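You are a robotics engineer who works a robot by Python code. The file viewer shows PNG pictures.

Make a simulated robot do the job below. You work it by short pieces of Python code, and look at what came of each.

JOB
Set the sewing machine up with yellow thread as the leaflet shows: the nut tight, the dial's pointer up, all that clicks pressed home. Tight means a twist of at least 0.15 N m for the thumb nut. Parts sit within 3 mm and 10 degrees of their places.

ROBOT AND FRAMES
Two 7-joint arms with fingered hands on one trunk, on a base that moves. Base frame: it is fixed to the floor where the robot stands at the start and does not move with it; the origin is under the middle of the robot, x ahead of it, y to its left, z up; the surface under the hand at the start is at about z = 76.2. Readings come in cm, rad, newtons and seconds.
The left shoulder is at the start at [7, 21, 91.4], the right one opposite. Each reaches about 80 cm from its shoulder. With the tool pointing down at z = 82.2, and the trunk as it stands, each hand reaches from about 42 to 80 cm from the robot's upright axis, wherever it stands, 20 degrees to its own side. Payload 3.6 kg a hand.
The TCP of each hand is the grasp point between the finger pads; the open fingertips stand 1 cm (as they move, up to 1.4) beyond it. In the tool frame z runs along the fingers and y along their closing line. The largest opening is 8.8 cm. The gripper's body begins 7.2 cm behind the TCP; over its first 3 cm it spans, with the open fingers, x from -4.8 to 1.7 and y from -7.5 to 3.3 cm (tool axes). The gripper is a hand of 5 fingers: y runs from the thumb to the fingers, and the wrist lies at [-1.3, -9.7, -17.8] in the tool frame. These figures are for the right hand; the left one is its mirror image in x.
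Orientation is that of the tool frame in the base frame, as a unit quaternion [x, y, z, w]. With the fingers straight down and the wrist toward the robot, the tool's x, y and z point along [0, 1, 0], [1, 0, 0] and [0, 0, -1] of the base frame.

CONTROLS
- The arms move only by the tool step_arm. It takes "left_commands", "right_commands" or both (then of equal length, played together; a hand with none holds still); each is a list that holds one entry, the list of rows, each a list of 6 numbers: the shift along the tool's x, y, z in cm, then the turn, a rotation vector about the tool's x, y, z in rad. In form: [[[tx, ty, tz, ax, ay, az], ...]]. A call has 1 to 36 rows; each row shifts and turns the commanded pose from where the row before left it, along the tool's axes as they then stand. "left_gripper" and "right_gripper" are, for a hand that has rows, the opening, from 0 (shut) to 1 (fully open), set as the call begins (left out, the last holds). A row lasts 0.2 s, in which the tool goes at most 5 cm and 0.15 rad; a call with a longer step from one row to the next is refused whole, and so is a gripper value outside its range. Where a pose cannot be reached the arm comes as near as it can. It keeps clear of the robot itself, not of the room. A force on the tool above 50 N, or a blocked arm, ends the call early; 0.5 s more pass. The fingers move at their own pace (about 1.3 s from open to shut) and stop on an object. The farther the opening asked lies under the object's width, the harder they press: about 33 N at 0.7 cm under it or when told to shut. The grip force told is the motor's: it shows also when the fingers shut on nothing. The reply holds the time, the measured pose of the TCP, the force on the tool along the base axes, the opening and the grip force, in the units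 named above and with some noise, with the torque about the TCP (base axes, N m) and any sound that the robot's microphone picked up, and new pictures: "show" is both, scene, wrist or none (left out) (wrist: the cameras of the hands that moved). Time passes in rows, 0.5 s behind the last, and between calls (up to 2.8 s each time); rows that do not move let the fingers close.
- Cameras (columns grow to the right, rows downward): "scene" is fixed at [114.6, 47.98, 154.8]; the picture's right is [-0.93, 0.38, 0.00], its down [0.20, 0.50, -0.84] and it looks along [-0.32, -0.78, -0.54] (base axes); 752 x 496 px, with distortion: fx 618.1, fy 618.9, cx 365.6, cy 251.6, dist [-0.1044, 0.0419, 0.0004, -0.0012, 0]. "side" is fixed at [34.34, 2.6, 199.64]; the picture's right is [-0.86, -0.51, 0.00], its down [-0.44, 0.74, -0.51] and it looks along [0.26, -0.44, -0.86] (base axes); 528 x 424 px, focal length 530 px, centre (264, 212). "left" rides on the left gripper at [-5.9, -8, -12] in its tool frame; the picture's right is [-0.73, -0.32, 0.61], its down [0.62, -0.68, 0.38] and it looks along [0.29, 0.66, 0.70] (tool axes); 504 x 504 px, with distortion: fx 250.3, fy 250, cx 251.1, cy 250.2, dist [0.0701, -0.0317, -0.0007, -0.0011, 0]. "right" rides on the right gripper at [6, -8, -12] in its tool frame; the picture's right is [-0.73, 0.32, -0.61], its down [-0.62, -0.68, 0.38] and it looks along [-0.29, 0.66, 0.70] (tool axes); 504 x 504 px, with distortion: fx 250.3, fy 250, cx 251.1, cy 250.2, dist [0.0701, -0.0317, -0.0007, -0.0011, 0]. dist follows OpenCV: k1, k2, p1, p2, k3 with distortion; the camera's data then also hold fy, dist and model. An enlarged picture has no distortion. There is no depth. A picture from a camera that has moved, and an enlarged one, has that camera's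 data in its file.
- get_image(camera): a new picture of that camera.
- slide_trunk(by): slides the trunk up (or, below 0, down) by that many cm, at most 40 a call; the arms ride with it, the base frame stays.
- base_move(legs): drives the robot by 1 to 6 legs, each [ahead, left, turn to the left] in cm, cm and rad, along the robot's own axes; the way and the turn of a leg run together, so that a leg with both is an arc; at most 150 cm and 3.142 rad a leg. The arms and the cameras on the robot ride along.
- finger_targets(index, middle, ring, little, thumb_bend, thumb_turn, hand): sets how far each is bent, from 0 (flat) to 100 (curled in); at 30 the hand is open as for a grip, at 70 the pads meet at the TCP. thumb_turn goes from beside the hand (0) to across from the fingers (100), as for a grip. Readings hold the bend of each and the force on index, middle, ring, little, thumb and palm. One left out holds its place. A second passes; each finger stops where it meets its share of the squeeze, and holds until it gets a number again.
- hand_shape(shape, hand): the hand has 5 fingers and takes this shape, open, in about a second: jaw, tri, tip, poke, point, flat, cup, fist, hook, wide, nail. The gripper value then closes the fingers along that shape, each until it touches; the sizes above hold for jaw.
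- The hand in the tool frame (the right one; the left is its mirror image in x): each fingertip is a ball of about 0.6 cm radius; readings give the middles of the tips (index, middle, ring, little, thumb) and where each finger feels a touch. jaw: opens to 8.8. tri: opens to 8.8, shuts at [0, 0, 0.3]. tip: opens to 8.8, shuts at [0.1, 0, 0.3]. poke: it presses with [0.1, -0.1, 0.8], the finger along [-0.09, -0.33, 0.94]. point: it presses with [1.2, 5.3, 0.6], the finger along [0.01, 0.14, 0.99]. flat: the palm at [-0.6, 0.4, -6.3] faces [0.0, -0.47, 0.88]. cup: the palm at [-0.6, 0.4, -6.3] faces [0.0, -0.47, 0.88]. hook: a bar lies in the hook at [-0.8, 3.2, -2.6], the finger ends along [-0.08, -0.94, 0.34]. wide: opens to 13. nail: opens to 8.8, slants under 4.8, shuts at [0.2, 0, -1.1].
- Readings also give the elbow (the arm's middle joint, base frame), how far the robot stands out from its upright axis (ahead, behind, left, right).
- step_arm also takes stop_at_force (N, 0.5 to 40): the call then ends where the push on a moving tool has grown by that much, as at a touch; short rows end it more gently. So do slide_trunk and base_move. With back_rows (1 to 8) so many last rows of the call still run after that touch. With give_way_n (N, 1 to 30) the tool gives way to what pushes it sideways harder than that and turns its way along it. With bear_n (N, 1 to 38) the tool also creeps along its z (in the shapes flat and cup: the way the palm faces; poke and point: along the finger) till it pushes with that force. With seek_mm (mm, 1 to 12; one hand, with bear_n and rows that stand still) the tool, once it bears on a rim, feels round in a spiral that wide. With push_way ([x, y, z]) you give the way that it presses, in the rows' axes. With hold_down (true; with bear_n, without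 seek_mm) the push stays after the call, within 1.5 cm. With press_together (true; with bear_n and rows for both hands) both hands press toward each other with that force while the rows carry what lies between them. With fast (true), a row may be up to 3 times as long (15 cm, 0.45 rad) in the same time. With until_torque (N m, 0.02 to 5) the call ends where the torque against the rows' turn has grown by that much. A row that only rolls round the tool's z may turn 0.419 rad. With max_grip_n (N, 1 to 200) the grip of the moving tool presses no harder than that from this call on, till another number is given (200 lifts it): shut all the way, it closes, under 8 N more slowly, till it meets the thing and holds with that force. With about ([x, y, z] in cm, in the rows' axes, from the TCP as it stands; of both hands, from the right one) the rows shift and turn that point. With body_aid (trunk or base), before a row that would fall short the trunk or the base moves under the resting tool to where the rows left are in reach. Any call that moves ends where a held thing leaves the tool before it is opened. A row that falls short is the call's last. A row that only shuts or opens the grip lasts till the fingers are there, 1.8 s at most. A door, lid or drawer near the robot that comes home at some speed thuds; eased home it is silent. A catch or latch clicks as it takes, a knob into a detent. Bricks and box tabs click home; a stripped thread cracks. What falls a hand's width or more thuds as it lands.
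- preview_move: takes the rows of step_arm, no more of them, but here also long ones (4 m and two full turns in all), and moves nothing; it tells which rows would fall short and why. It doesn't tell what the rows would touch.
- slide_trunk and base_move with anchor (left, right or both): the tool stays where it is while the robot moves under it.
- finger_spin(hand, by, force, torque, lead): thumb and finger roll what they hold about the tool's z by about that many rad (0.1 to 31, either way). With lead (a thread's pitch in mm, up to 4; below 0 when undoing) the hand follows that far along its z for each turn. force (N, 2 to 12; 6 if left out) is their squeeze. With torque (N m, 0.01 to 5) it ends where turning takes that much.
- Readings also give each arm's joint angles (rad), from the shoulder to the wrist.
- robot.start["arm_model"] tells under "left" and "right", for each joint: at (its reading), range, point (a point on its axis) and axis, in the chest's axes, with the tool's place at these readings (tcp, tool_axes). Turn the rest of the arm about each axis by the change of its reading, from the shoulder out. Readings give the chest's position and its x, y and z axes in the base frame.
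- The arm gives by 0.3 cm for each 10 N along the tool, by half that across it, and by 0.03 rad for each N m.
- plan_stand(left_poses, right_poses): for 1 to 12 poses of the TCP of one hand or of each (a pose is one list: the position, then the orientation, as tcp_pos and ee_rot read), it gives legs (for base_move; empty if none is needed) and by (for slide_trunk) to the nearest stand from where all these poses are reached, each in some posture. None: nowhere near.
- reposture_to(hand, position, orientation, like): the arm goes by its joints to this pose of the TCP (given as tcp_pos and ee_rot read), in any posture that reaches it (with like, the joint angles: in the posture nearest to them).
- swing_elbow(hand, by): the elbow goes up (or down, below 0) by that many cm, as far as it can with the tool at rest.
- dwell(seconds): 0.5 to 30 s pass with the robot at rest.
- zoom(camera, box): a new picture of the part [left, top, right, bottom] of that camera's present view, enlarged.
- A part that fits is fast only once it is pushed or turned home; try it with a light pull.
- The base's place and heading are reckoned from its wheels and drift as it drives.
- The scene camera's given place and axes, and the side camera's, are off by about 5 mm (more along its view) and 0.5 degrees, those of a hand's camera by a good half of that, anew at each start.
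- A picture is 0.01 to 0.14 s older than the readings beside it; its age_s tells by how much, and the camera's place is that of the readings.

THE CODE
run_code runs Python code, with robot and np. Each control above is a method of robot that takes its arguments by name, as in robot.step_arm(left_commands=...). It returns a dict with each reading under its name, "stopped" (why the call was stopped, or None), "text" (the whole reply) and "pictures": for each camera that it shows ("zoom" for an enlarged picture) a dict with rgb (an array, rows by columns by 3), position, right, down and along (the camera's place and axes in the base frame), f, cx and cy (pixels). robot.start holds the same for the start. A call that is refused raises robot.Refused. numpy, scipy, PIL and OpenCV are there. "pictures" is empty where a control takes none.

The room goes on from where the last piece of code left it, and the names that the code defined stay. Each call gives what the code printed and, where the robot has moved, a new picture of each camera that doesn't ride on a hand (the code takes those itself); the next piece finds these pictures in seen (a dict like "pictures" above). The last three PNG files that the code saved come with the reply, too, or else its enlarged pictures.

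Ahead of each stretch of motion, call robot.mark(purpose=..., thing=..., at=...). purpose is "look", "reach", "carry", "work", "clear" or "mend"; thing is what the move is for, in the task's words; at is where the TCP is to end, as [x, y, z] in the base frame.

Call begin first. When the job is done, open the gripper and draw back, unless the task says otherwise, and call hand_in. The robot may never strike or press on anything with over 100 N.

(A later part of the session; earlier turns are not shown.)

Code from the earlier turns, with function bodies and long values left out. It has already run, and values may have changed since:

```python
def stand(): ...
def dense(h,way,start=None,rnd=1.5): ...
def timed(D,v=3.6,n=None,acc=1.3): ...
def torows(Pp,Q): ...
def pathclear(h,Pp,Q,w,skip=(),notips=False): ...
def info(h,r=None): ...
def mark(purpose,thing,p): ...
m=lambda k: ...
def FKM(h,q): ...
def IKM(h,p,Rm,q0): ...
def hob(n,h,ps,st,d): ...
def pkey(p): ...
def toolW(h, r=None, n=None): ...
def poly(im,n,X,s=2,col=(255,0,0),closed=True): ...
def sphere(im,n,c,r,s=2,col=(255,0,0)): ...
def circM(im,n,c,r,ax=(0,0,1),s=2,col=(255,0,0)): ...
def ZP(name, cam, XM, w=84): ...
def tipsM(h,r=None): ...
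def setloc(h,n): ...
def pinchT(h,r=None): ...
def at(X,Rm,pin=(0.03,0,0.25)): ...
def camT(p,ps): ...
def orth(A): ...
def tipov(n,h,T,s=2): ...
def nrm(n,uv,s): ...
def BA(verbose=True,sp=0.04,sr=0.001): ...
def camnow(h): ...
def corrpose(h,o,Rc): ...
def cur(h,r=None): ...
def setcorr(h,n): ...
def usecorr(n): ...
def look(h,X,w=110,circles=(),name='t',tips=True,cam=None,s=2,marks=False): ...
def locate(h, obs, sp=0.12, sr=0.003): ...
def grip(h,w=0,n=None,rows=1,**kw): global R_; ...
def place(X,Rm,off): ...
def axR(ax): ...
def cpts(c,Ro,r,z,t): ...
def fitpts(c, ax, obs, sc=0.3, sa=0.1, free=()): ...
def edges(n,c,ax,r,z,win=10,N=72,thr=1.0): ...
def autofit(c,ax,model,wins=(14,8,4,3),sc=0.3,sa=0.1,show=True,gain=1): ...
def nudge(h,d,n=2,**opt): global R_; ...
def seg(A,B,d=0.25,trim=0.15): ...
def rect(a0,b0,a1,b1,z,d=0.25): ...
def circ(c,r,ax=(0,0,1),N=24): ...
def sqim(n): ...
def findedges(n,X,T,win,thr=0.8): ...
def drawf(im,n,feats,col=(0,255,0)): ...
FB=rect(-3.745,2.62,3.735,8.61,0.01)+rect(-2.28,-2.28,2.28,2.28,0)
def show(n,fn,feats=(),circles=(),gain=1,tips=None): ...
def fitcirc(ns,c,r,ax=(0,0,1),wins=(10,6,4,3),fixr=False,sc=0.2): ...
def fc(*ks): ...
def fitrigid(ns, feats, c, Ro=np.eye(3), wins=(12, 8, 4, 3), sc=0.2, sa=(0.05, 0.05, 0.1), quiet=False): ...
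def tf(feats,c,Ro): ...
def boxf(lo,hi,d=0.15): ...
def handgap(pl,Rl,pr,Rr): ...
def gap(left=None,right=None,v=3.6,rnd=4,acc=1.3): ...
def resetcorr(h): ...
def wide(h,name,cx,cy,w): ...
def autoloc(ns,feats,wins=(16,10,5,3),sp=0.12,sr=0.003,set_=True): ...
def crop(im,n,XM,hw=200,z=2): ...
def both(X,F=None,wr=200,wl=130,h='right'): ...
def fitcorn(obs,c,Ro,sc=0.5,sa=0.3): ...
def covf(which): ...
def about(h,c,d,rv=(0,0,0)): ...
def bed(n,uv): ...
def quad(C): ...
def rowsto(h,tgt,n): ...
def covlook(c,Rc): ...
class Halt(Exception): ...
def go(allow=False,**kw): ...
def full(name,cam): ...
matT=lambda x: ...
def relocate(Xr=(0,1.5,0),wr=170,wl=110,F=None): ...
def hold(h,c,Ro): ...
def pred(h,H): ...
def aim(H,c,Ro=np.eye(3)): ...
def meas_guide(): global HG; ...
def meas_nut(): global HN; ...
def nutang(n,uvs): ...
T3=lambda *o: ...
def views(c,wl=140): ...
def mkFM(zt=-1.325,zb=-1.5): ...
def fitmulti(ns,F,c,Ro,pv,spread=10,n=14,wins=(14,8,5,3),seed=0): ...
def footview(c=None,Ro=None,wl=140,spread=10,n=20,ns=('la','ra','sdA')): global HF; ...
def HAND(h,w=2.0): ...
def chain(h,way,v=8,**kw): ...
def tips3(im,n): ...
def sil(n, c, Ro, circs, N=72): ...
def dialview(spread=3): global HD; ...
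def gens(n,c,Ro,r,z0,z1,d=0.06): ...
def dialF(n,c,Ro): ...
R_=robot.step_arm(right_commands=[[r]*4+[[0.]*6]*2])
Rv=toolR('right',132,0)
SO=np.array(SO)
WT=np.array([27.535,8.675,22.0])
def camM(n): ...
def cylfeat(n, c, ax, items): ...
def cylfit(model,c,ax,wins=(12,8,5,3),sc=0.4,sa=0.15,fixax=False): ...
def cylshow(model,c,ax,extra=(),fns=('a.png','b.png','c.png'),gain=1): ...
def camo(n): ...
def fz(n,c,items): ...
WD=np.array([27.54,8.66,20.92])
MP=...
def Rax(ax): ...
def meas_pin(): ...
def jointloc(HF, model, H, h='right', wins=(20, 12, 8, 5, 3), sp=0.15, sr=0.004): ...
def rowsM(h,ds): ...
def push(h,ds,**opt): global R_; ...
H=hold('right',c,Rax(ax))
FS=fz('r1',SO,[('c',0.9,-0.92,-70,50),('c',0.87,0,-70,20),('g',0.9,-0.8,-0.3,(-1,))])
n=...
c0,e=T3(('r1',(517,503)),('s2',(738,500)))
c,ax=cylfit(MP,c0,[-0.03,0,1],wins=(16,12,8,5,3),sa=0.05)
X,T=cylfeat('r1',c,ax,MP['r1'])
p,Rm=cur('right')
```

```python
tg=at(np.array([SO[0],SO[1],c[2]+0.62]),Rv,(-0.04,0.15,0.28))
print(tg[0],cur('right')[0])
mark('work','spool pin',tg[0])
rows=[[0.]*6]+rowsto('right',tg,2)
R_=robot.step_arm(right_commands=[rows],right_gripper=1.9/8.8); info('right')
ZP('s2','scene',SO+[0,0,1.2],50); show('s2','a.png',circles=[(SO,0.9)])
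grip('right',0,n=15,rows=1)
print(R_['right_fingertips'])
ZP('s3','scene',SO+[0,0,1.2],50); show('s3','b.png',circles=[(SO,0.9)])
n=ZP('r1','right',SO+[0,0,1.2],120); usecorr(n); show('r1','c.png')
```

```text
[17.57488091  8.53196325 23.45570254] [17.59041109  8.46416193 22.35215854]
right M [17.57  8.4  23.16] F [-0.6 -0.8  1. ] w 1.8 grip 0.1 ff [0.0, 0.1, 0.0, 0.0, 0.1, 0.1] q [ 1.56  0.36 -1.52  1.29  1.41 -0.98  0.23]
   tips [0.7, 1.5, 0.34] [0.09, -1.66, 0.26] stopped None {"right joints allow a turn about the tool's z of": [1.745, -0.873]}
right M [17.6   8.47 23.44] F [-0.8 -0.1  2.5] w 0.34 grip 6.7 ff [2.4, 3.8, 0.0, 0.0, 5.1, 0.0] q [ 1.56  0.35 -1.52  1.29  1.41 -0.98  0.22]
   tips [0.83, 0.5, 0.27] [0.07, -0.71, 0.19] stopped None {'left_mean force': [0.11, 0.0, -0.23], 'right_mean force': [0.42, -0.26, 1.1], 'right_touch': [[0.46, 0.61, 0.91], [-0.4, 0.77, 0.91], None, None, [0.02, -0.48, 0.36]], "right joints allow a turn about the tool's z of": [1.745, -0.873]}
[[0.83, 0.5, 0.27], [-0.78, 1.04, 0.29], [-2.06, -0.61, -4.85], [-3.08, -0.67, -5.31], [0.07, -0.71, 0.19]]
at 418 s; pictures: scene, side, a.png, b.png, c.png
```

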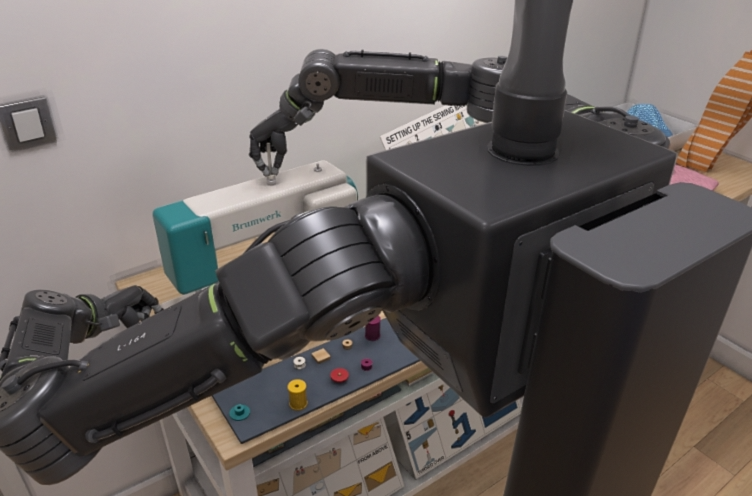

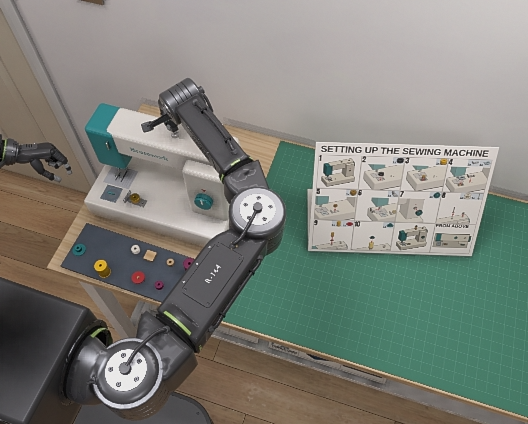

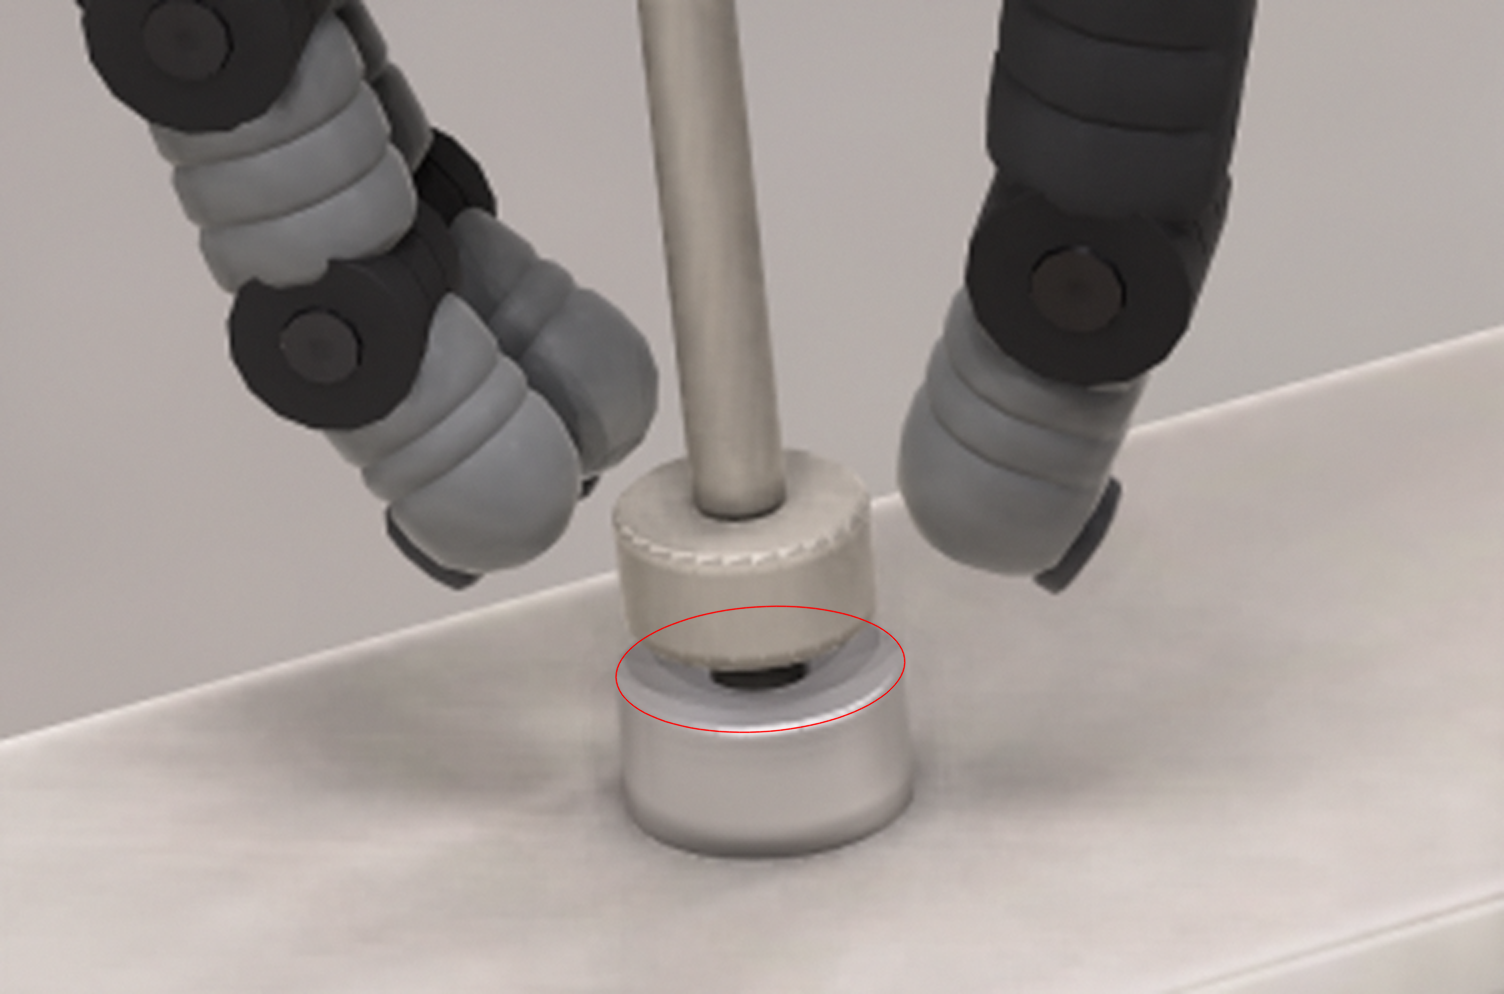

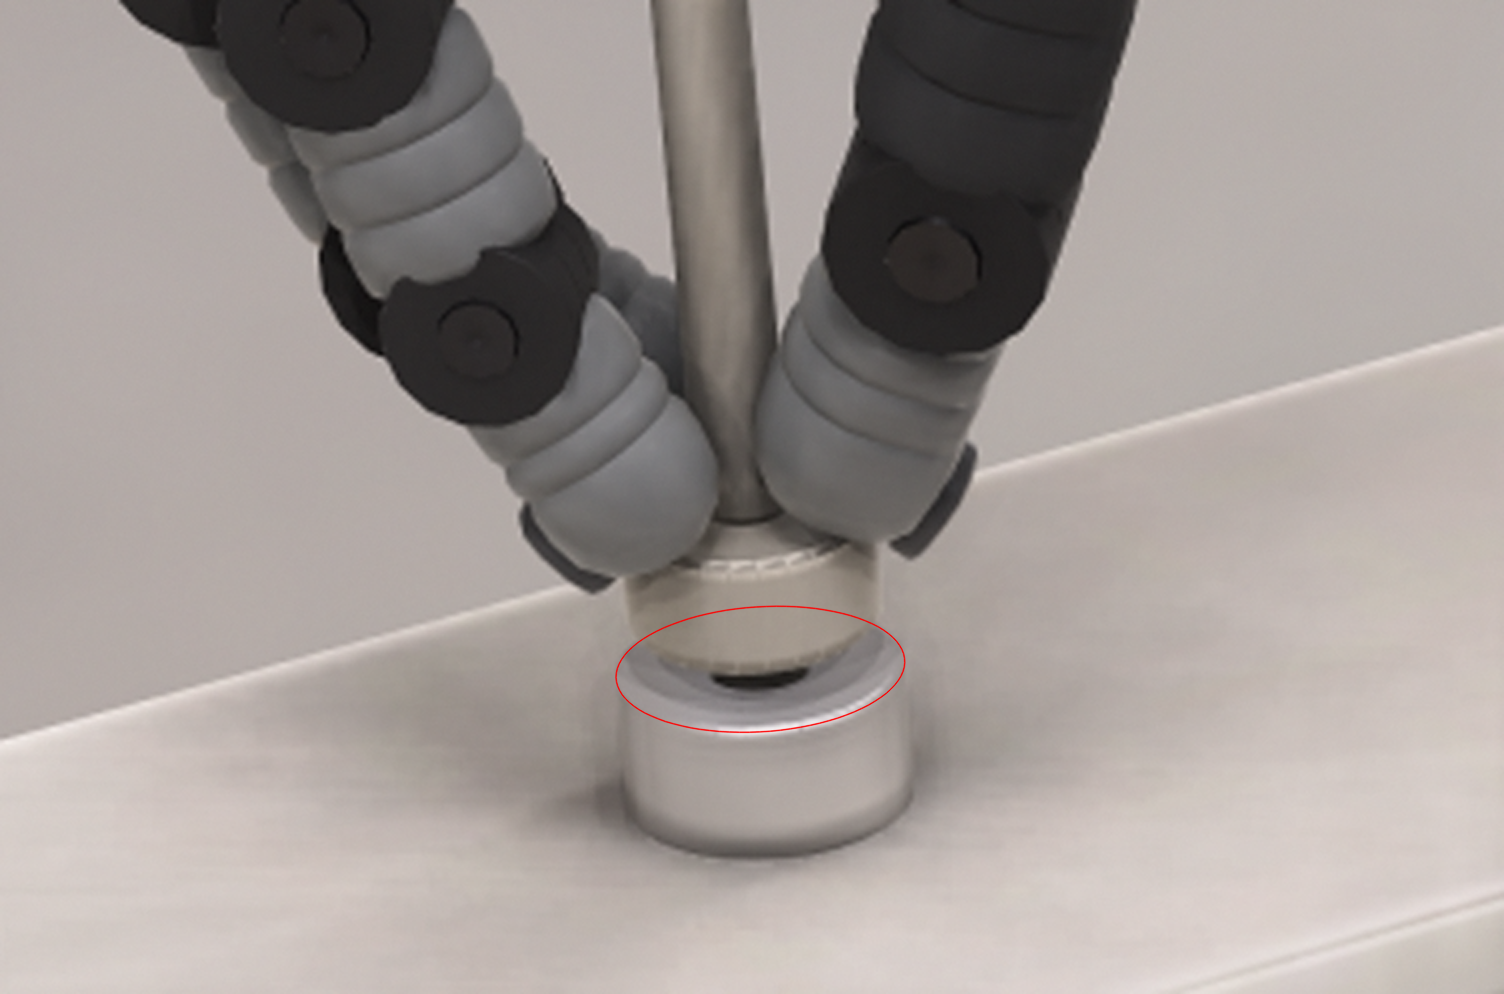

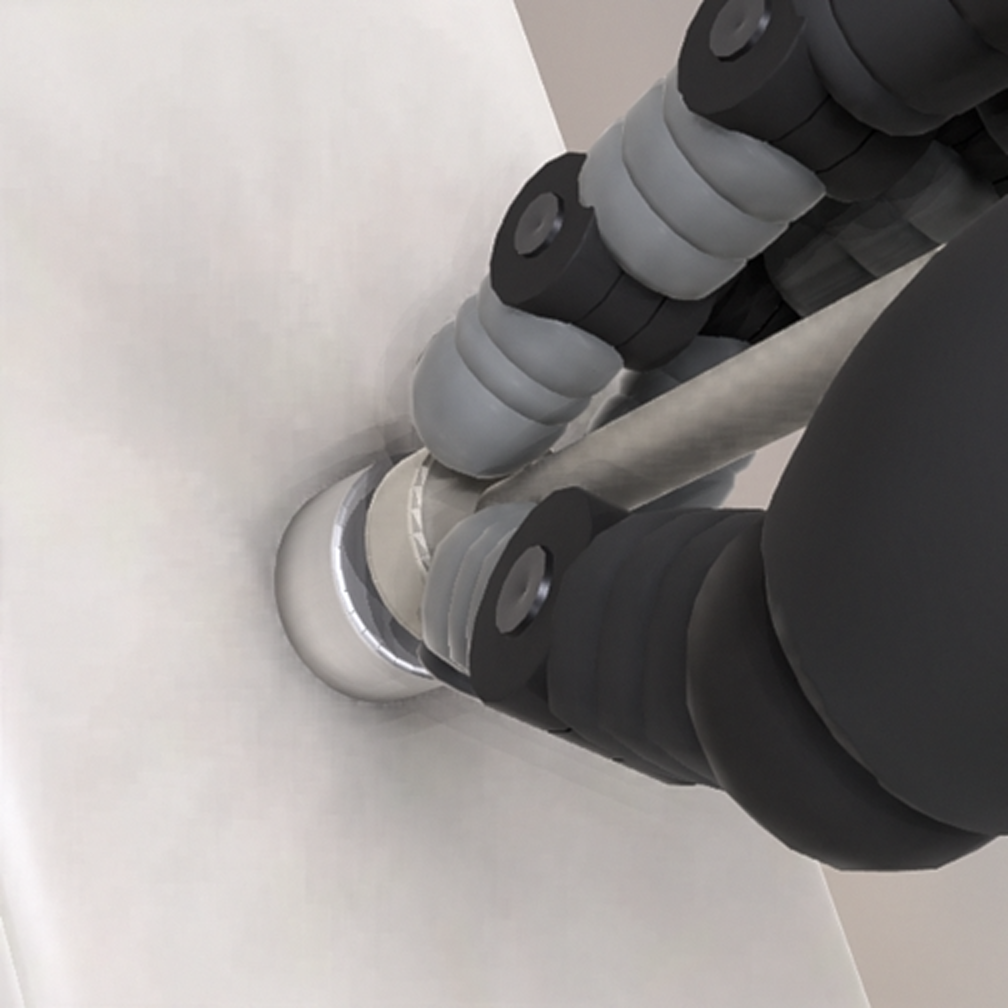

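```python
p,Rm=cur('right'); mark('work','spool pin',p+[0,0,-0.5]); z0=p[2]
push('right',[[0,0,-0.15]]*9+[[0,0,0]],stop_at_force=22)
print(R_['right_touch'],R_['right_fingertips'])
ZP('s2','scene',SO+[0,0,1.2],50); show('s2','a.png',circles=[(SO,0.9)])
n=ZP('r1','right',SO+[0,0,1.2],120); usecorr(n); show('r1','b.png')
```

```text
right M [17.62  8.39 23.01] F [ 2.5 -0.3 19.7] w 0.23 grip 15.2 ff [9.8, 9.7, 0.0, 0.1, 25.8, 0.0] q [ 1.55  0.35 -1.52  1.29  1.4  -0.96  0.22]
   tips [0.75, 0.67, 0.4] [-0.09, -0.41, 0.09] stopped None {'right_touch': [[0.42, 0.78, 0.88], [-0.42, 0.93, 0.98], None, None, [-0.15, -0.28, 0.52]], "right joints allow a turn about the tool's z of": [1.745, -0.873], 'heard': 'snap'}
[[0.42, 0.78, 0.88], [-0.42, 0.93, 0.98], None, None, [-0.15, -0.28, 0.52]] [[0.75, 0.67, 0.4], [-0.84, 1.06, 0.36], [-2.04, -0.48, -5.41], [-3.1, -0.45, -5.91], [-0.09, -0.41, 0.09]]
at 421 s; pictures: scene, side, a.png, b.png
```

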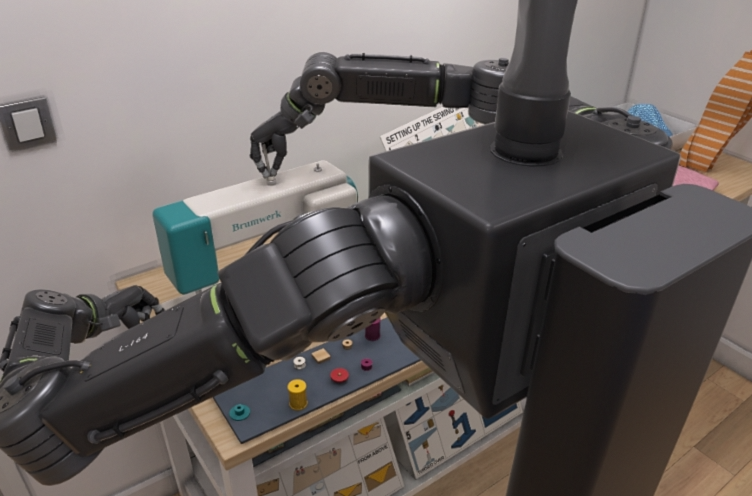

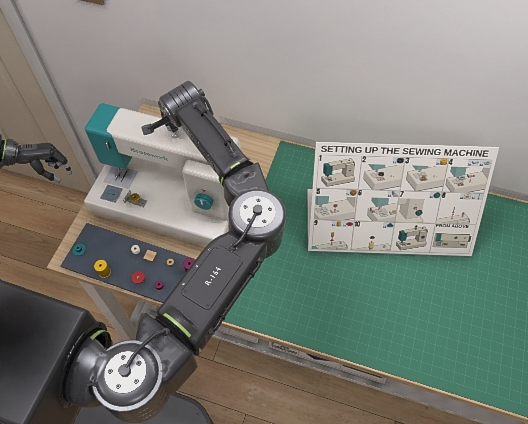

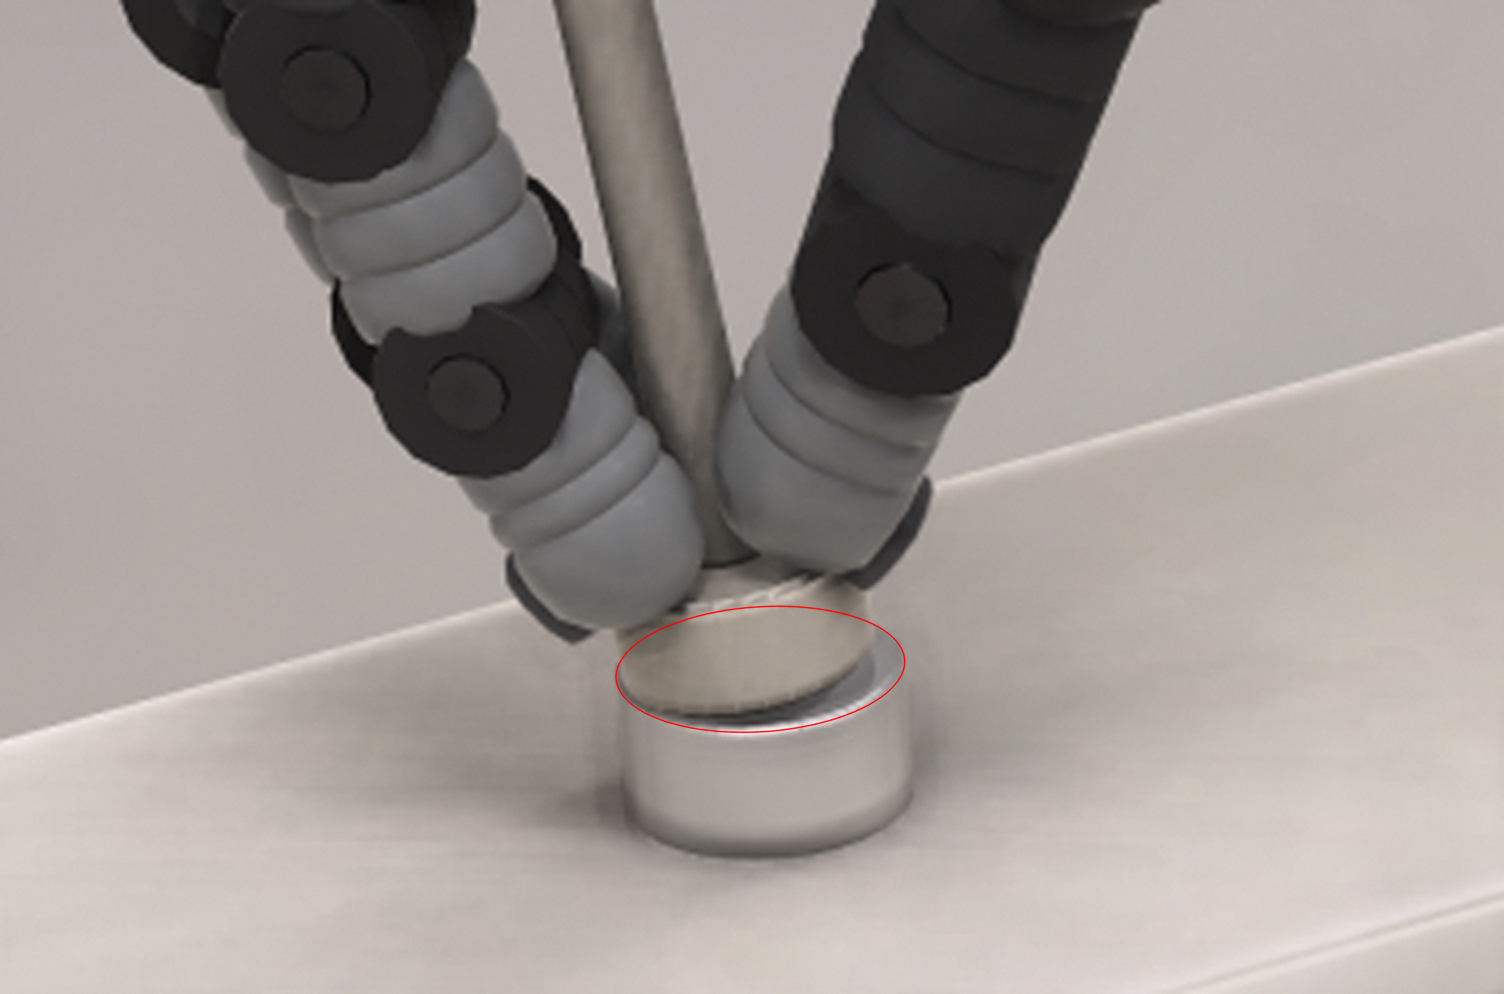

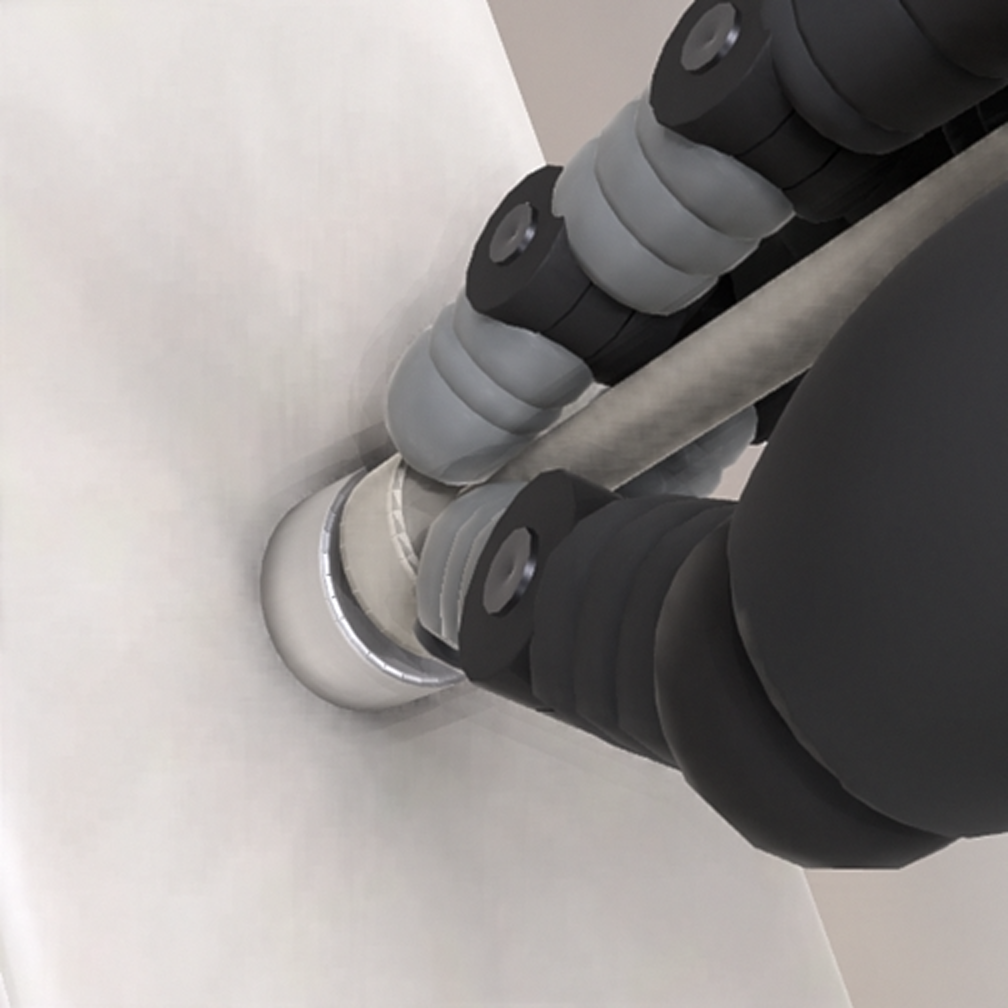

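```python
p,Rm=cur('right'); mark('work','spool pin',p+[0,0,0.2])
push('right',[[0,0,0.45],[0,0,0.45],[0,0,0],[0,0,0]],max_grip_n=5,right_gripper=0.0)
print(R_['right_touch'],R_['right_fingertips'])
ZP('s2','scene',SO+[0,0,1.2],50); show('s2','a.png',circles=[(SO,0.9),(SO+[0,0,3],0.3)])
n=ZP('r1','right',SO+[0,0,1.2],120); usecorr(n); show('r1','b.png')
```

```text
right M [17.86  8.46 23.03] F [1.8 1.5 3.7] w 0.27 grip 5.4 ff [4.8, 5.4, 0.0, 0.1, 12.5, 0.0] q [ 1.55  0.36 -1.52  1.3   1.4  -0.97  0.23]
   tips [0.76, 0.66, 0.48] [0.05, -0.47, 0.26] stopped None {'left_mean force': [0.04, -0.04, -0.12], 'right_mean force': [-0.44, -1.37, 4.57], 'right_touch': [[0.62, 0.69, 0.88], [-0.38, 0.74, 1.02], None, None, [-0.01, -0.21, 0.41]], "right joints allow a turn about the tool's z of": [1.745, -0.873]}
[[0.62, 0.69, 0.88], [-0.38, 0.74, 1.02], None, None, [-0.01, -0.21, 0.41]] [[0.76, 0.66, 0.48], [-0.77, 0.96, 0.42], [-2.24, -0.47, -5.44], [-3.1, -0.45, -5.91], [0.05, -0.47, 0.26]]
at 422 s; pictures: scene, side, a.png, b.png
```

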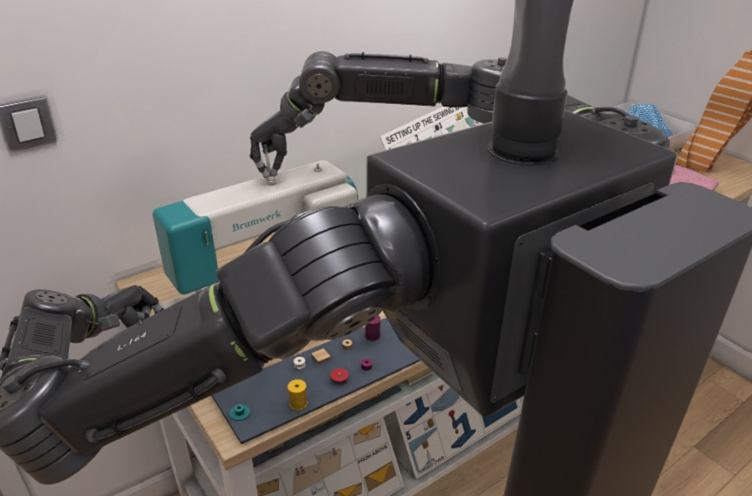

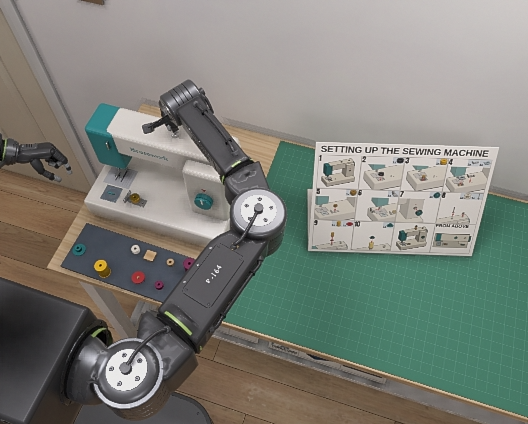

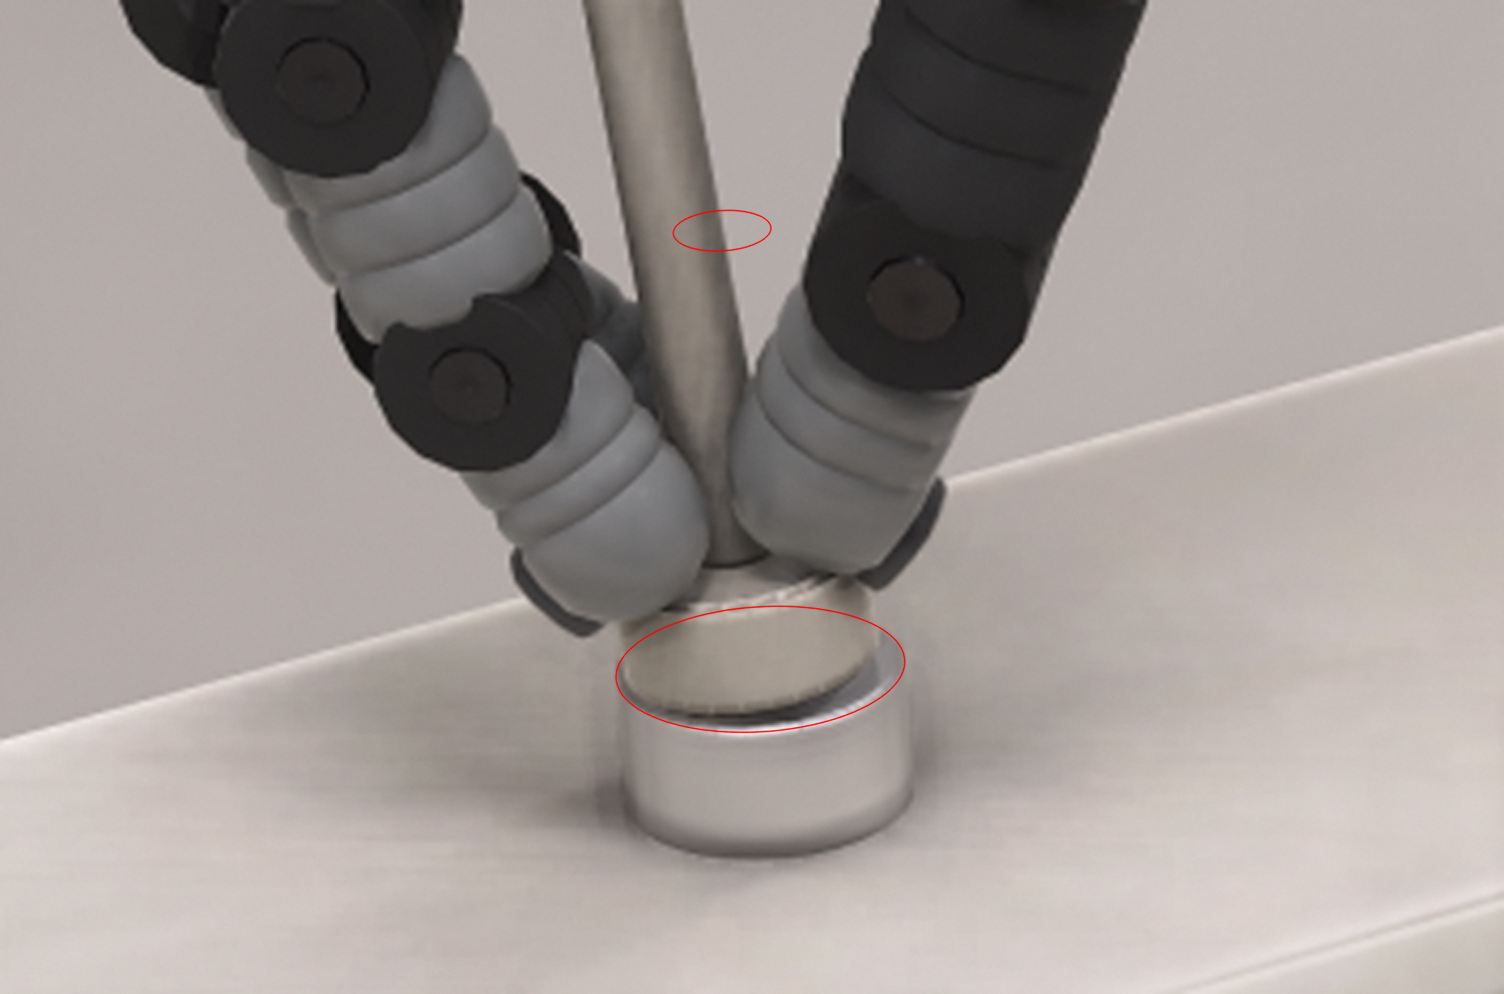

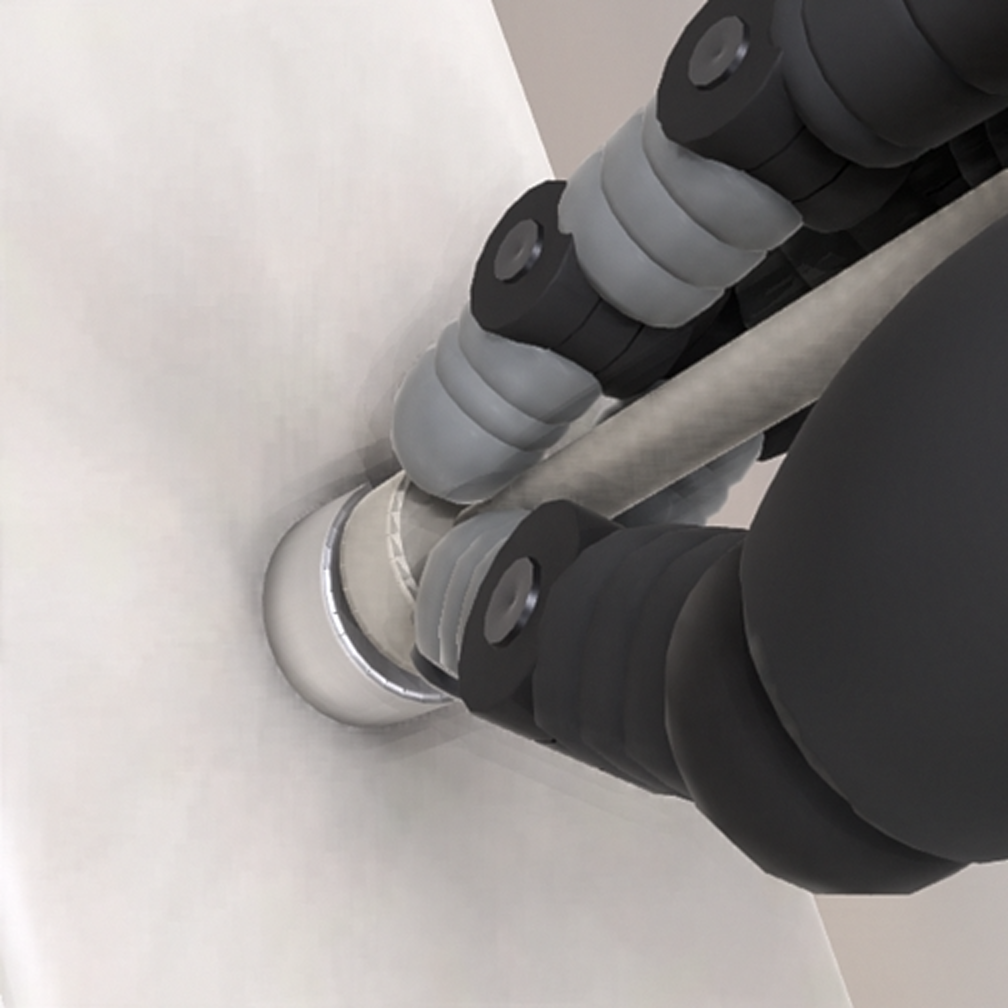

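```python
p,Rm=cur('right')
d=Rm@np.array([0,-0.08,0])
push('right',[d+[0,0,0.25],[0,0,0.25],[0,0,0],[0,0,0]])
print(R_['right_touch'],R_['right_fingertips'])
ZP('s2','scene',SO+[0,0,1.2],50); show('s2','a.png',circles=[(SO,0.9),(SO+[0,0,3],0.3)])
```

```text
right M [17.82  8.32 23.51] F [-0.2 -0.3  0.3] w 0.0 grip 3.8 ff [2.2, 0.5, 0.0, 0.0, 1.7, 0.0] q [ 1.56  0.36 -1.51  1.3   1.4  -0.98  0.23]
   tips [0.73, 0.62, 0.43] [0.03, -0.42, 0.17] stopped None {'left_mean force': [-0.13, 0.08, 0.09], 'right_mean force': [0.11, 0.31, 0.03], 'right_touch': [[0.37, 0.51, 0.29], [-0.27, 0.52, 0.29], None, None, [0.06, 0.02, 0.2]], "right joints allow a turn about the tool's z of": [1.745, -0.873]}
[[0.37, 0.51, 0.29], [-0.27, 0.52, 0.29], None, None, [0.06, 0.02, 0.2]] [[0.73, 0.62, 0.43], [-0.81, 0.62, 0.28], [-2.09, -0.46, -5.18], [-3.12, -0.57, -5.57], [0.03, -0.42, 0.17]]
at 424 s; pictures: scene, side, a.png
```

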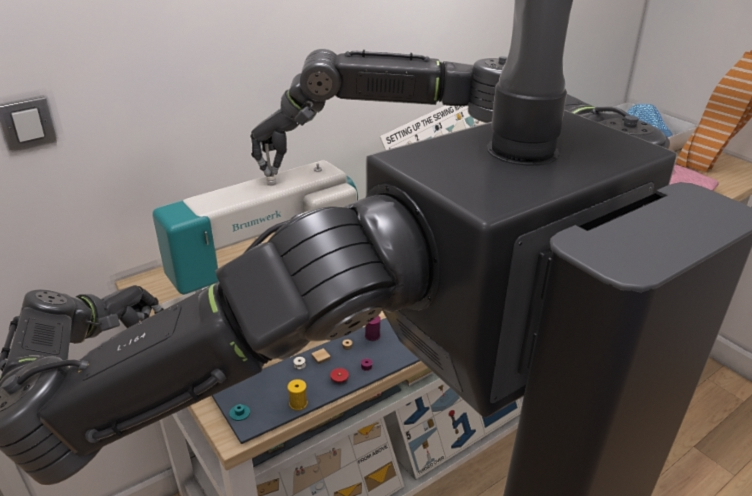

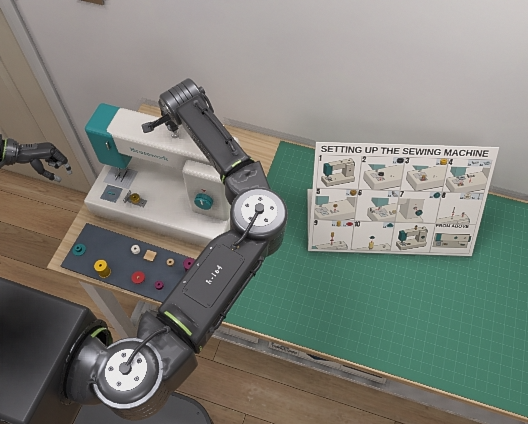

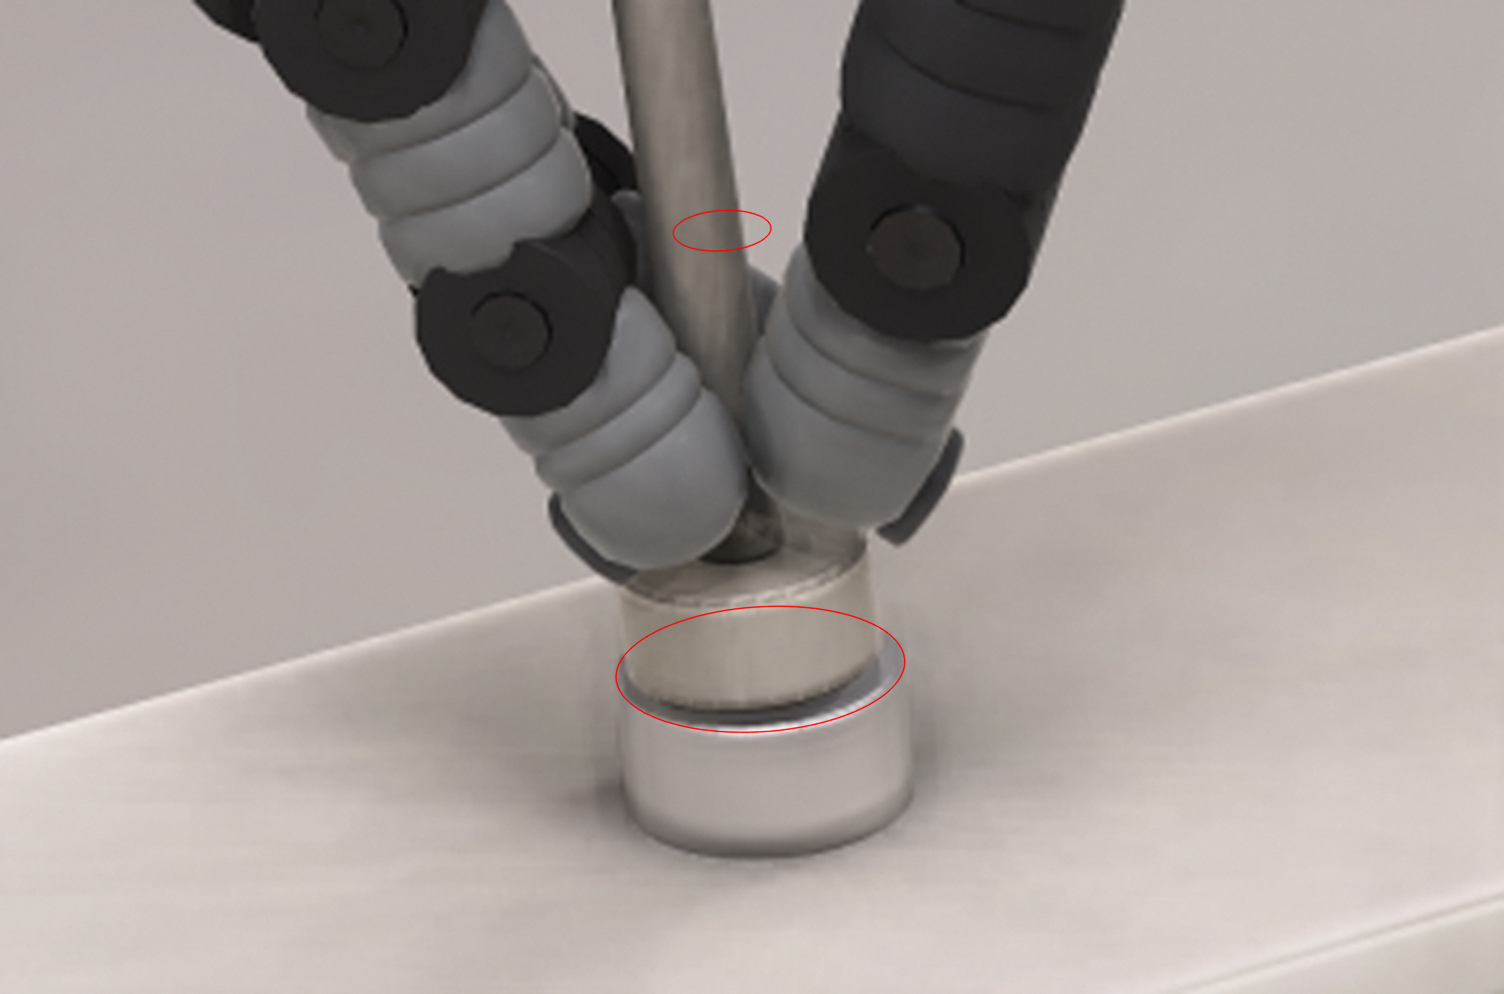

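```python
mark('clear','spool pin',cur('right')[0])
grip('right',2.4,rows=1)
n=ZP('r1','right',SO+[0,0,1.2],120); usecorr(n); n=ZP('r4','right',[0,3,0],90); usecorr(n)
ZP('s1','scene',SO+[0,0,3.0],100); ZP('s2','scene',SO+[0,0,1.2],50)
FS=fz('r1',SO,[('c',0.9,-0.92,-70,70),('c',0.87,0,-70,50),('g',0.9,-0.8,-0.3)])
autoloc(['r1'],FS,wins=(25,16,8,4)); usecorr('r4'); autoloc(['r1','r4'],FS+list(FB),wins=(10,6,3))
c,ax=cylfit(MP,SO+[0,0,0.83],[-0.03,0,1],wins=(25,16,12,8,5,3),sa=0.05)
X,T=cylfeat('r1',c,ax,MP['r1']); show('r1','a.png',feats=FS+list(zip(c+X,T)))
cylshow({'s2':MP['s2']},c,ax,fns=['b.png'],extra=[(SO+[0,0,3],0.3)]); print(c-SO)
```

```text
right M [17.88  8.32 23.53] F [ 0.7 -0.4  0.1] w 2.34 grip 0.0 ff [0.0, 0.0, 0.0, 0.0, 0.0, 0.0] q [ 1.56  0.36 -1.51  1.3   1.4  -0.98  0.23]
   tips [0.89, 1.84, 0.34] [-0.03, -1.87, 0.2] stopped None {'left_mean force': [-0.12, -0.07, -0.04], 'right_mean force': [0.28, 0.11, -0.29], "right joints allow a turn about the tool's z of": [1.745, -0.873]}
right located: inliers 27 / 53 of 65; corr right tcp shift [-0.118  0.067 -0.025] total [-0.14 -0.04 -0.18] [-0.01  0.08  0.01]
right located: inliers 102 / 118 of 241; corr right tcp shift [-0.013  0.049 -0.09 ] total [-0.15  0.01 -0.27] [-0.01  0.1  -0.07]
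c [17.456  8.711 22.157] ax [-0.044 -0.001  0.999] tilt 2.5 inl 242 / 286
[-0.04841665  0.04087845  0.73776172]
at 425 s; pictures: scene, side, a.png, b.png
```

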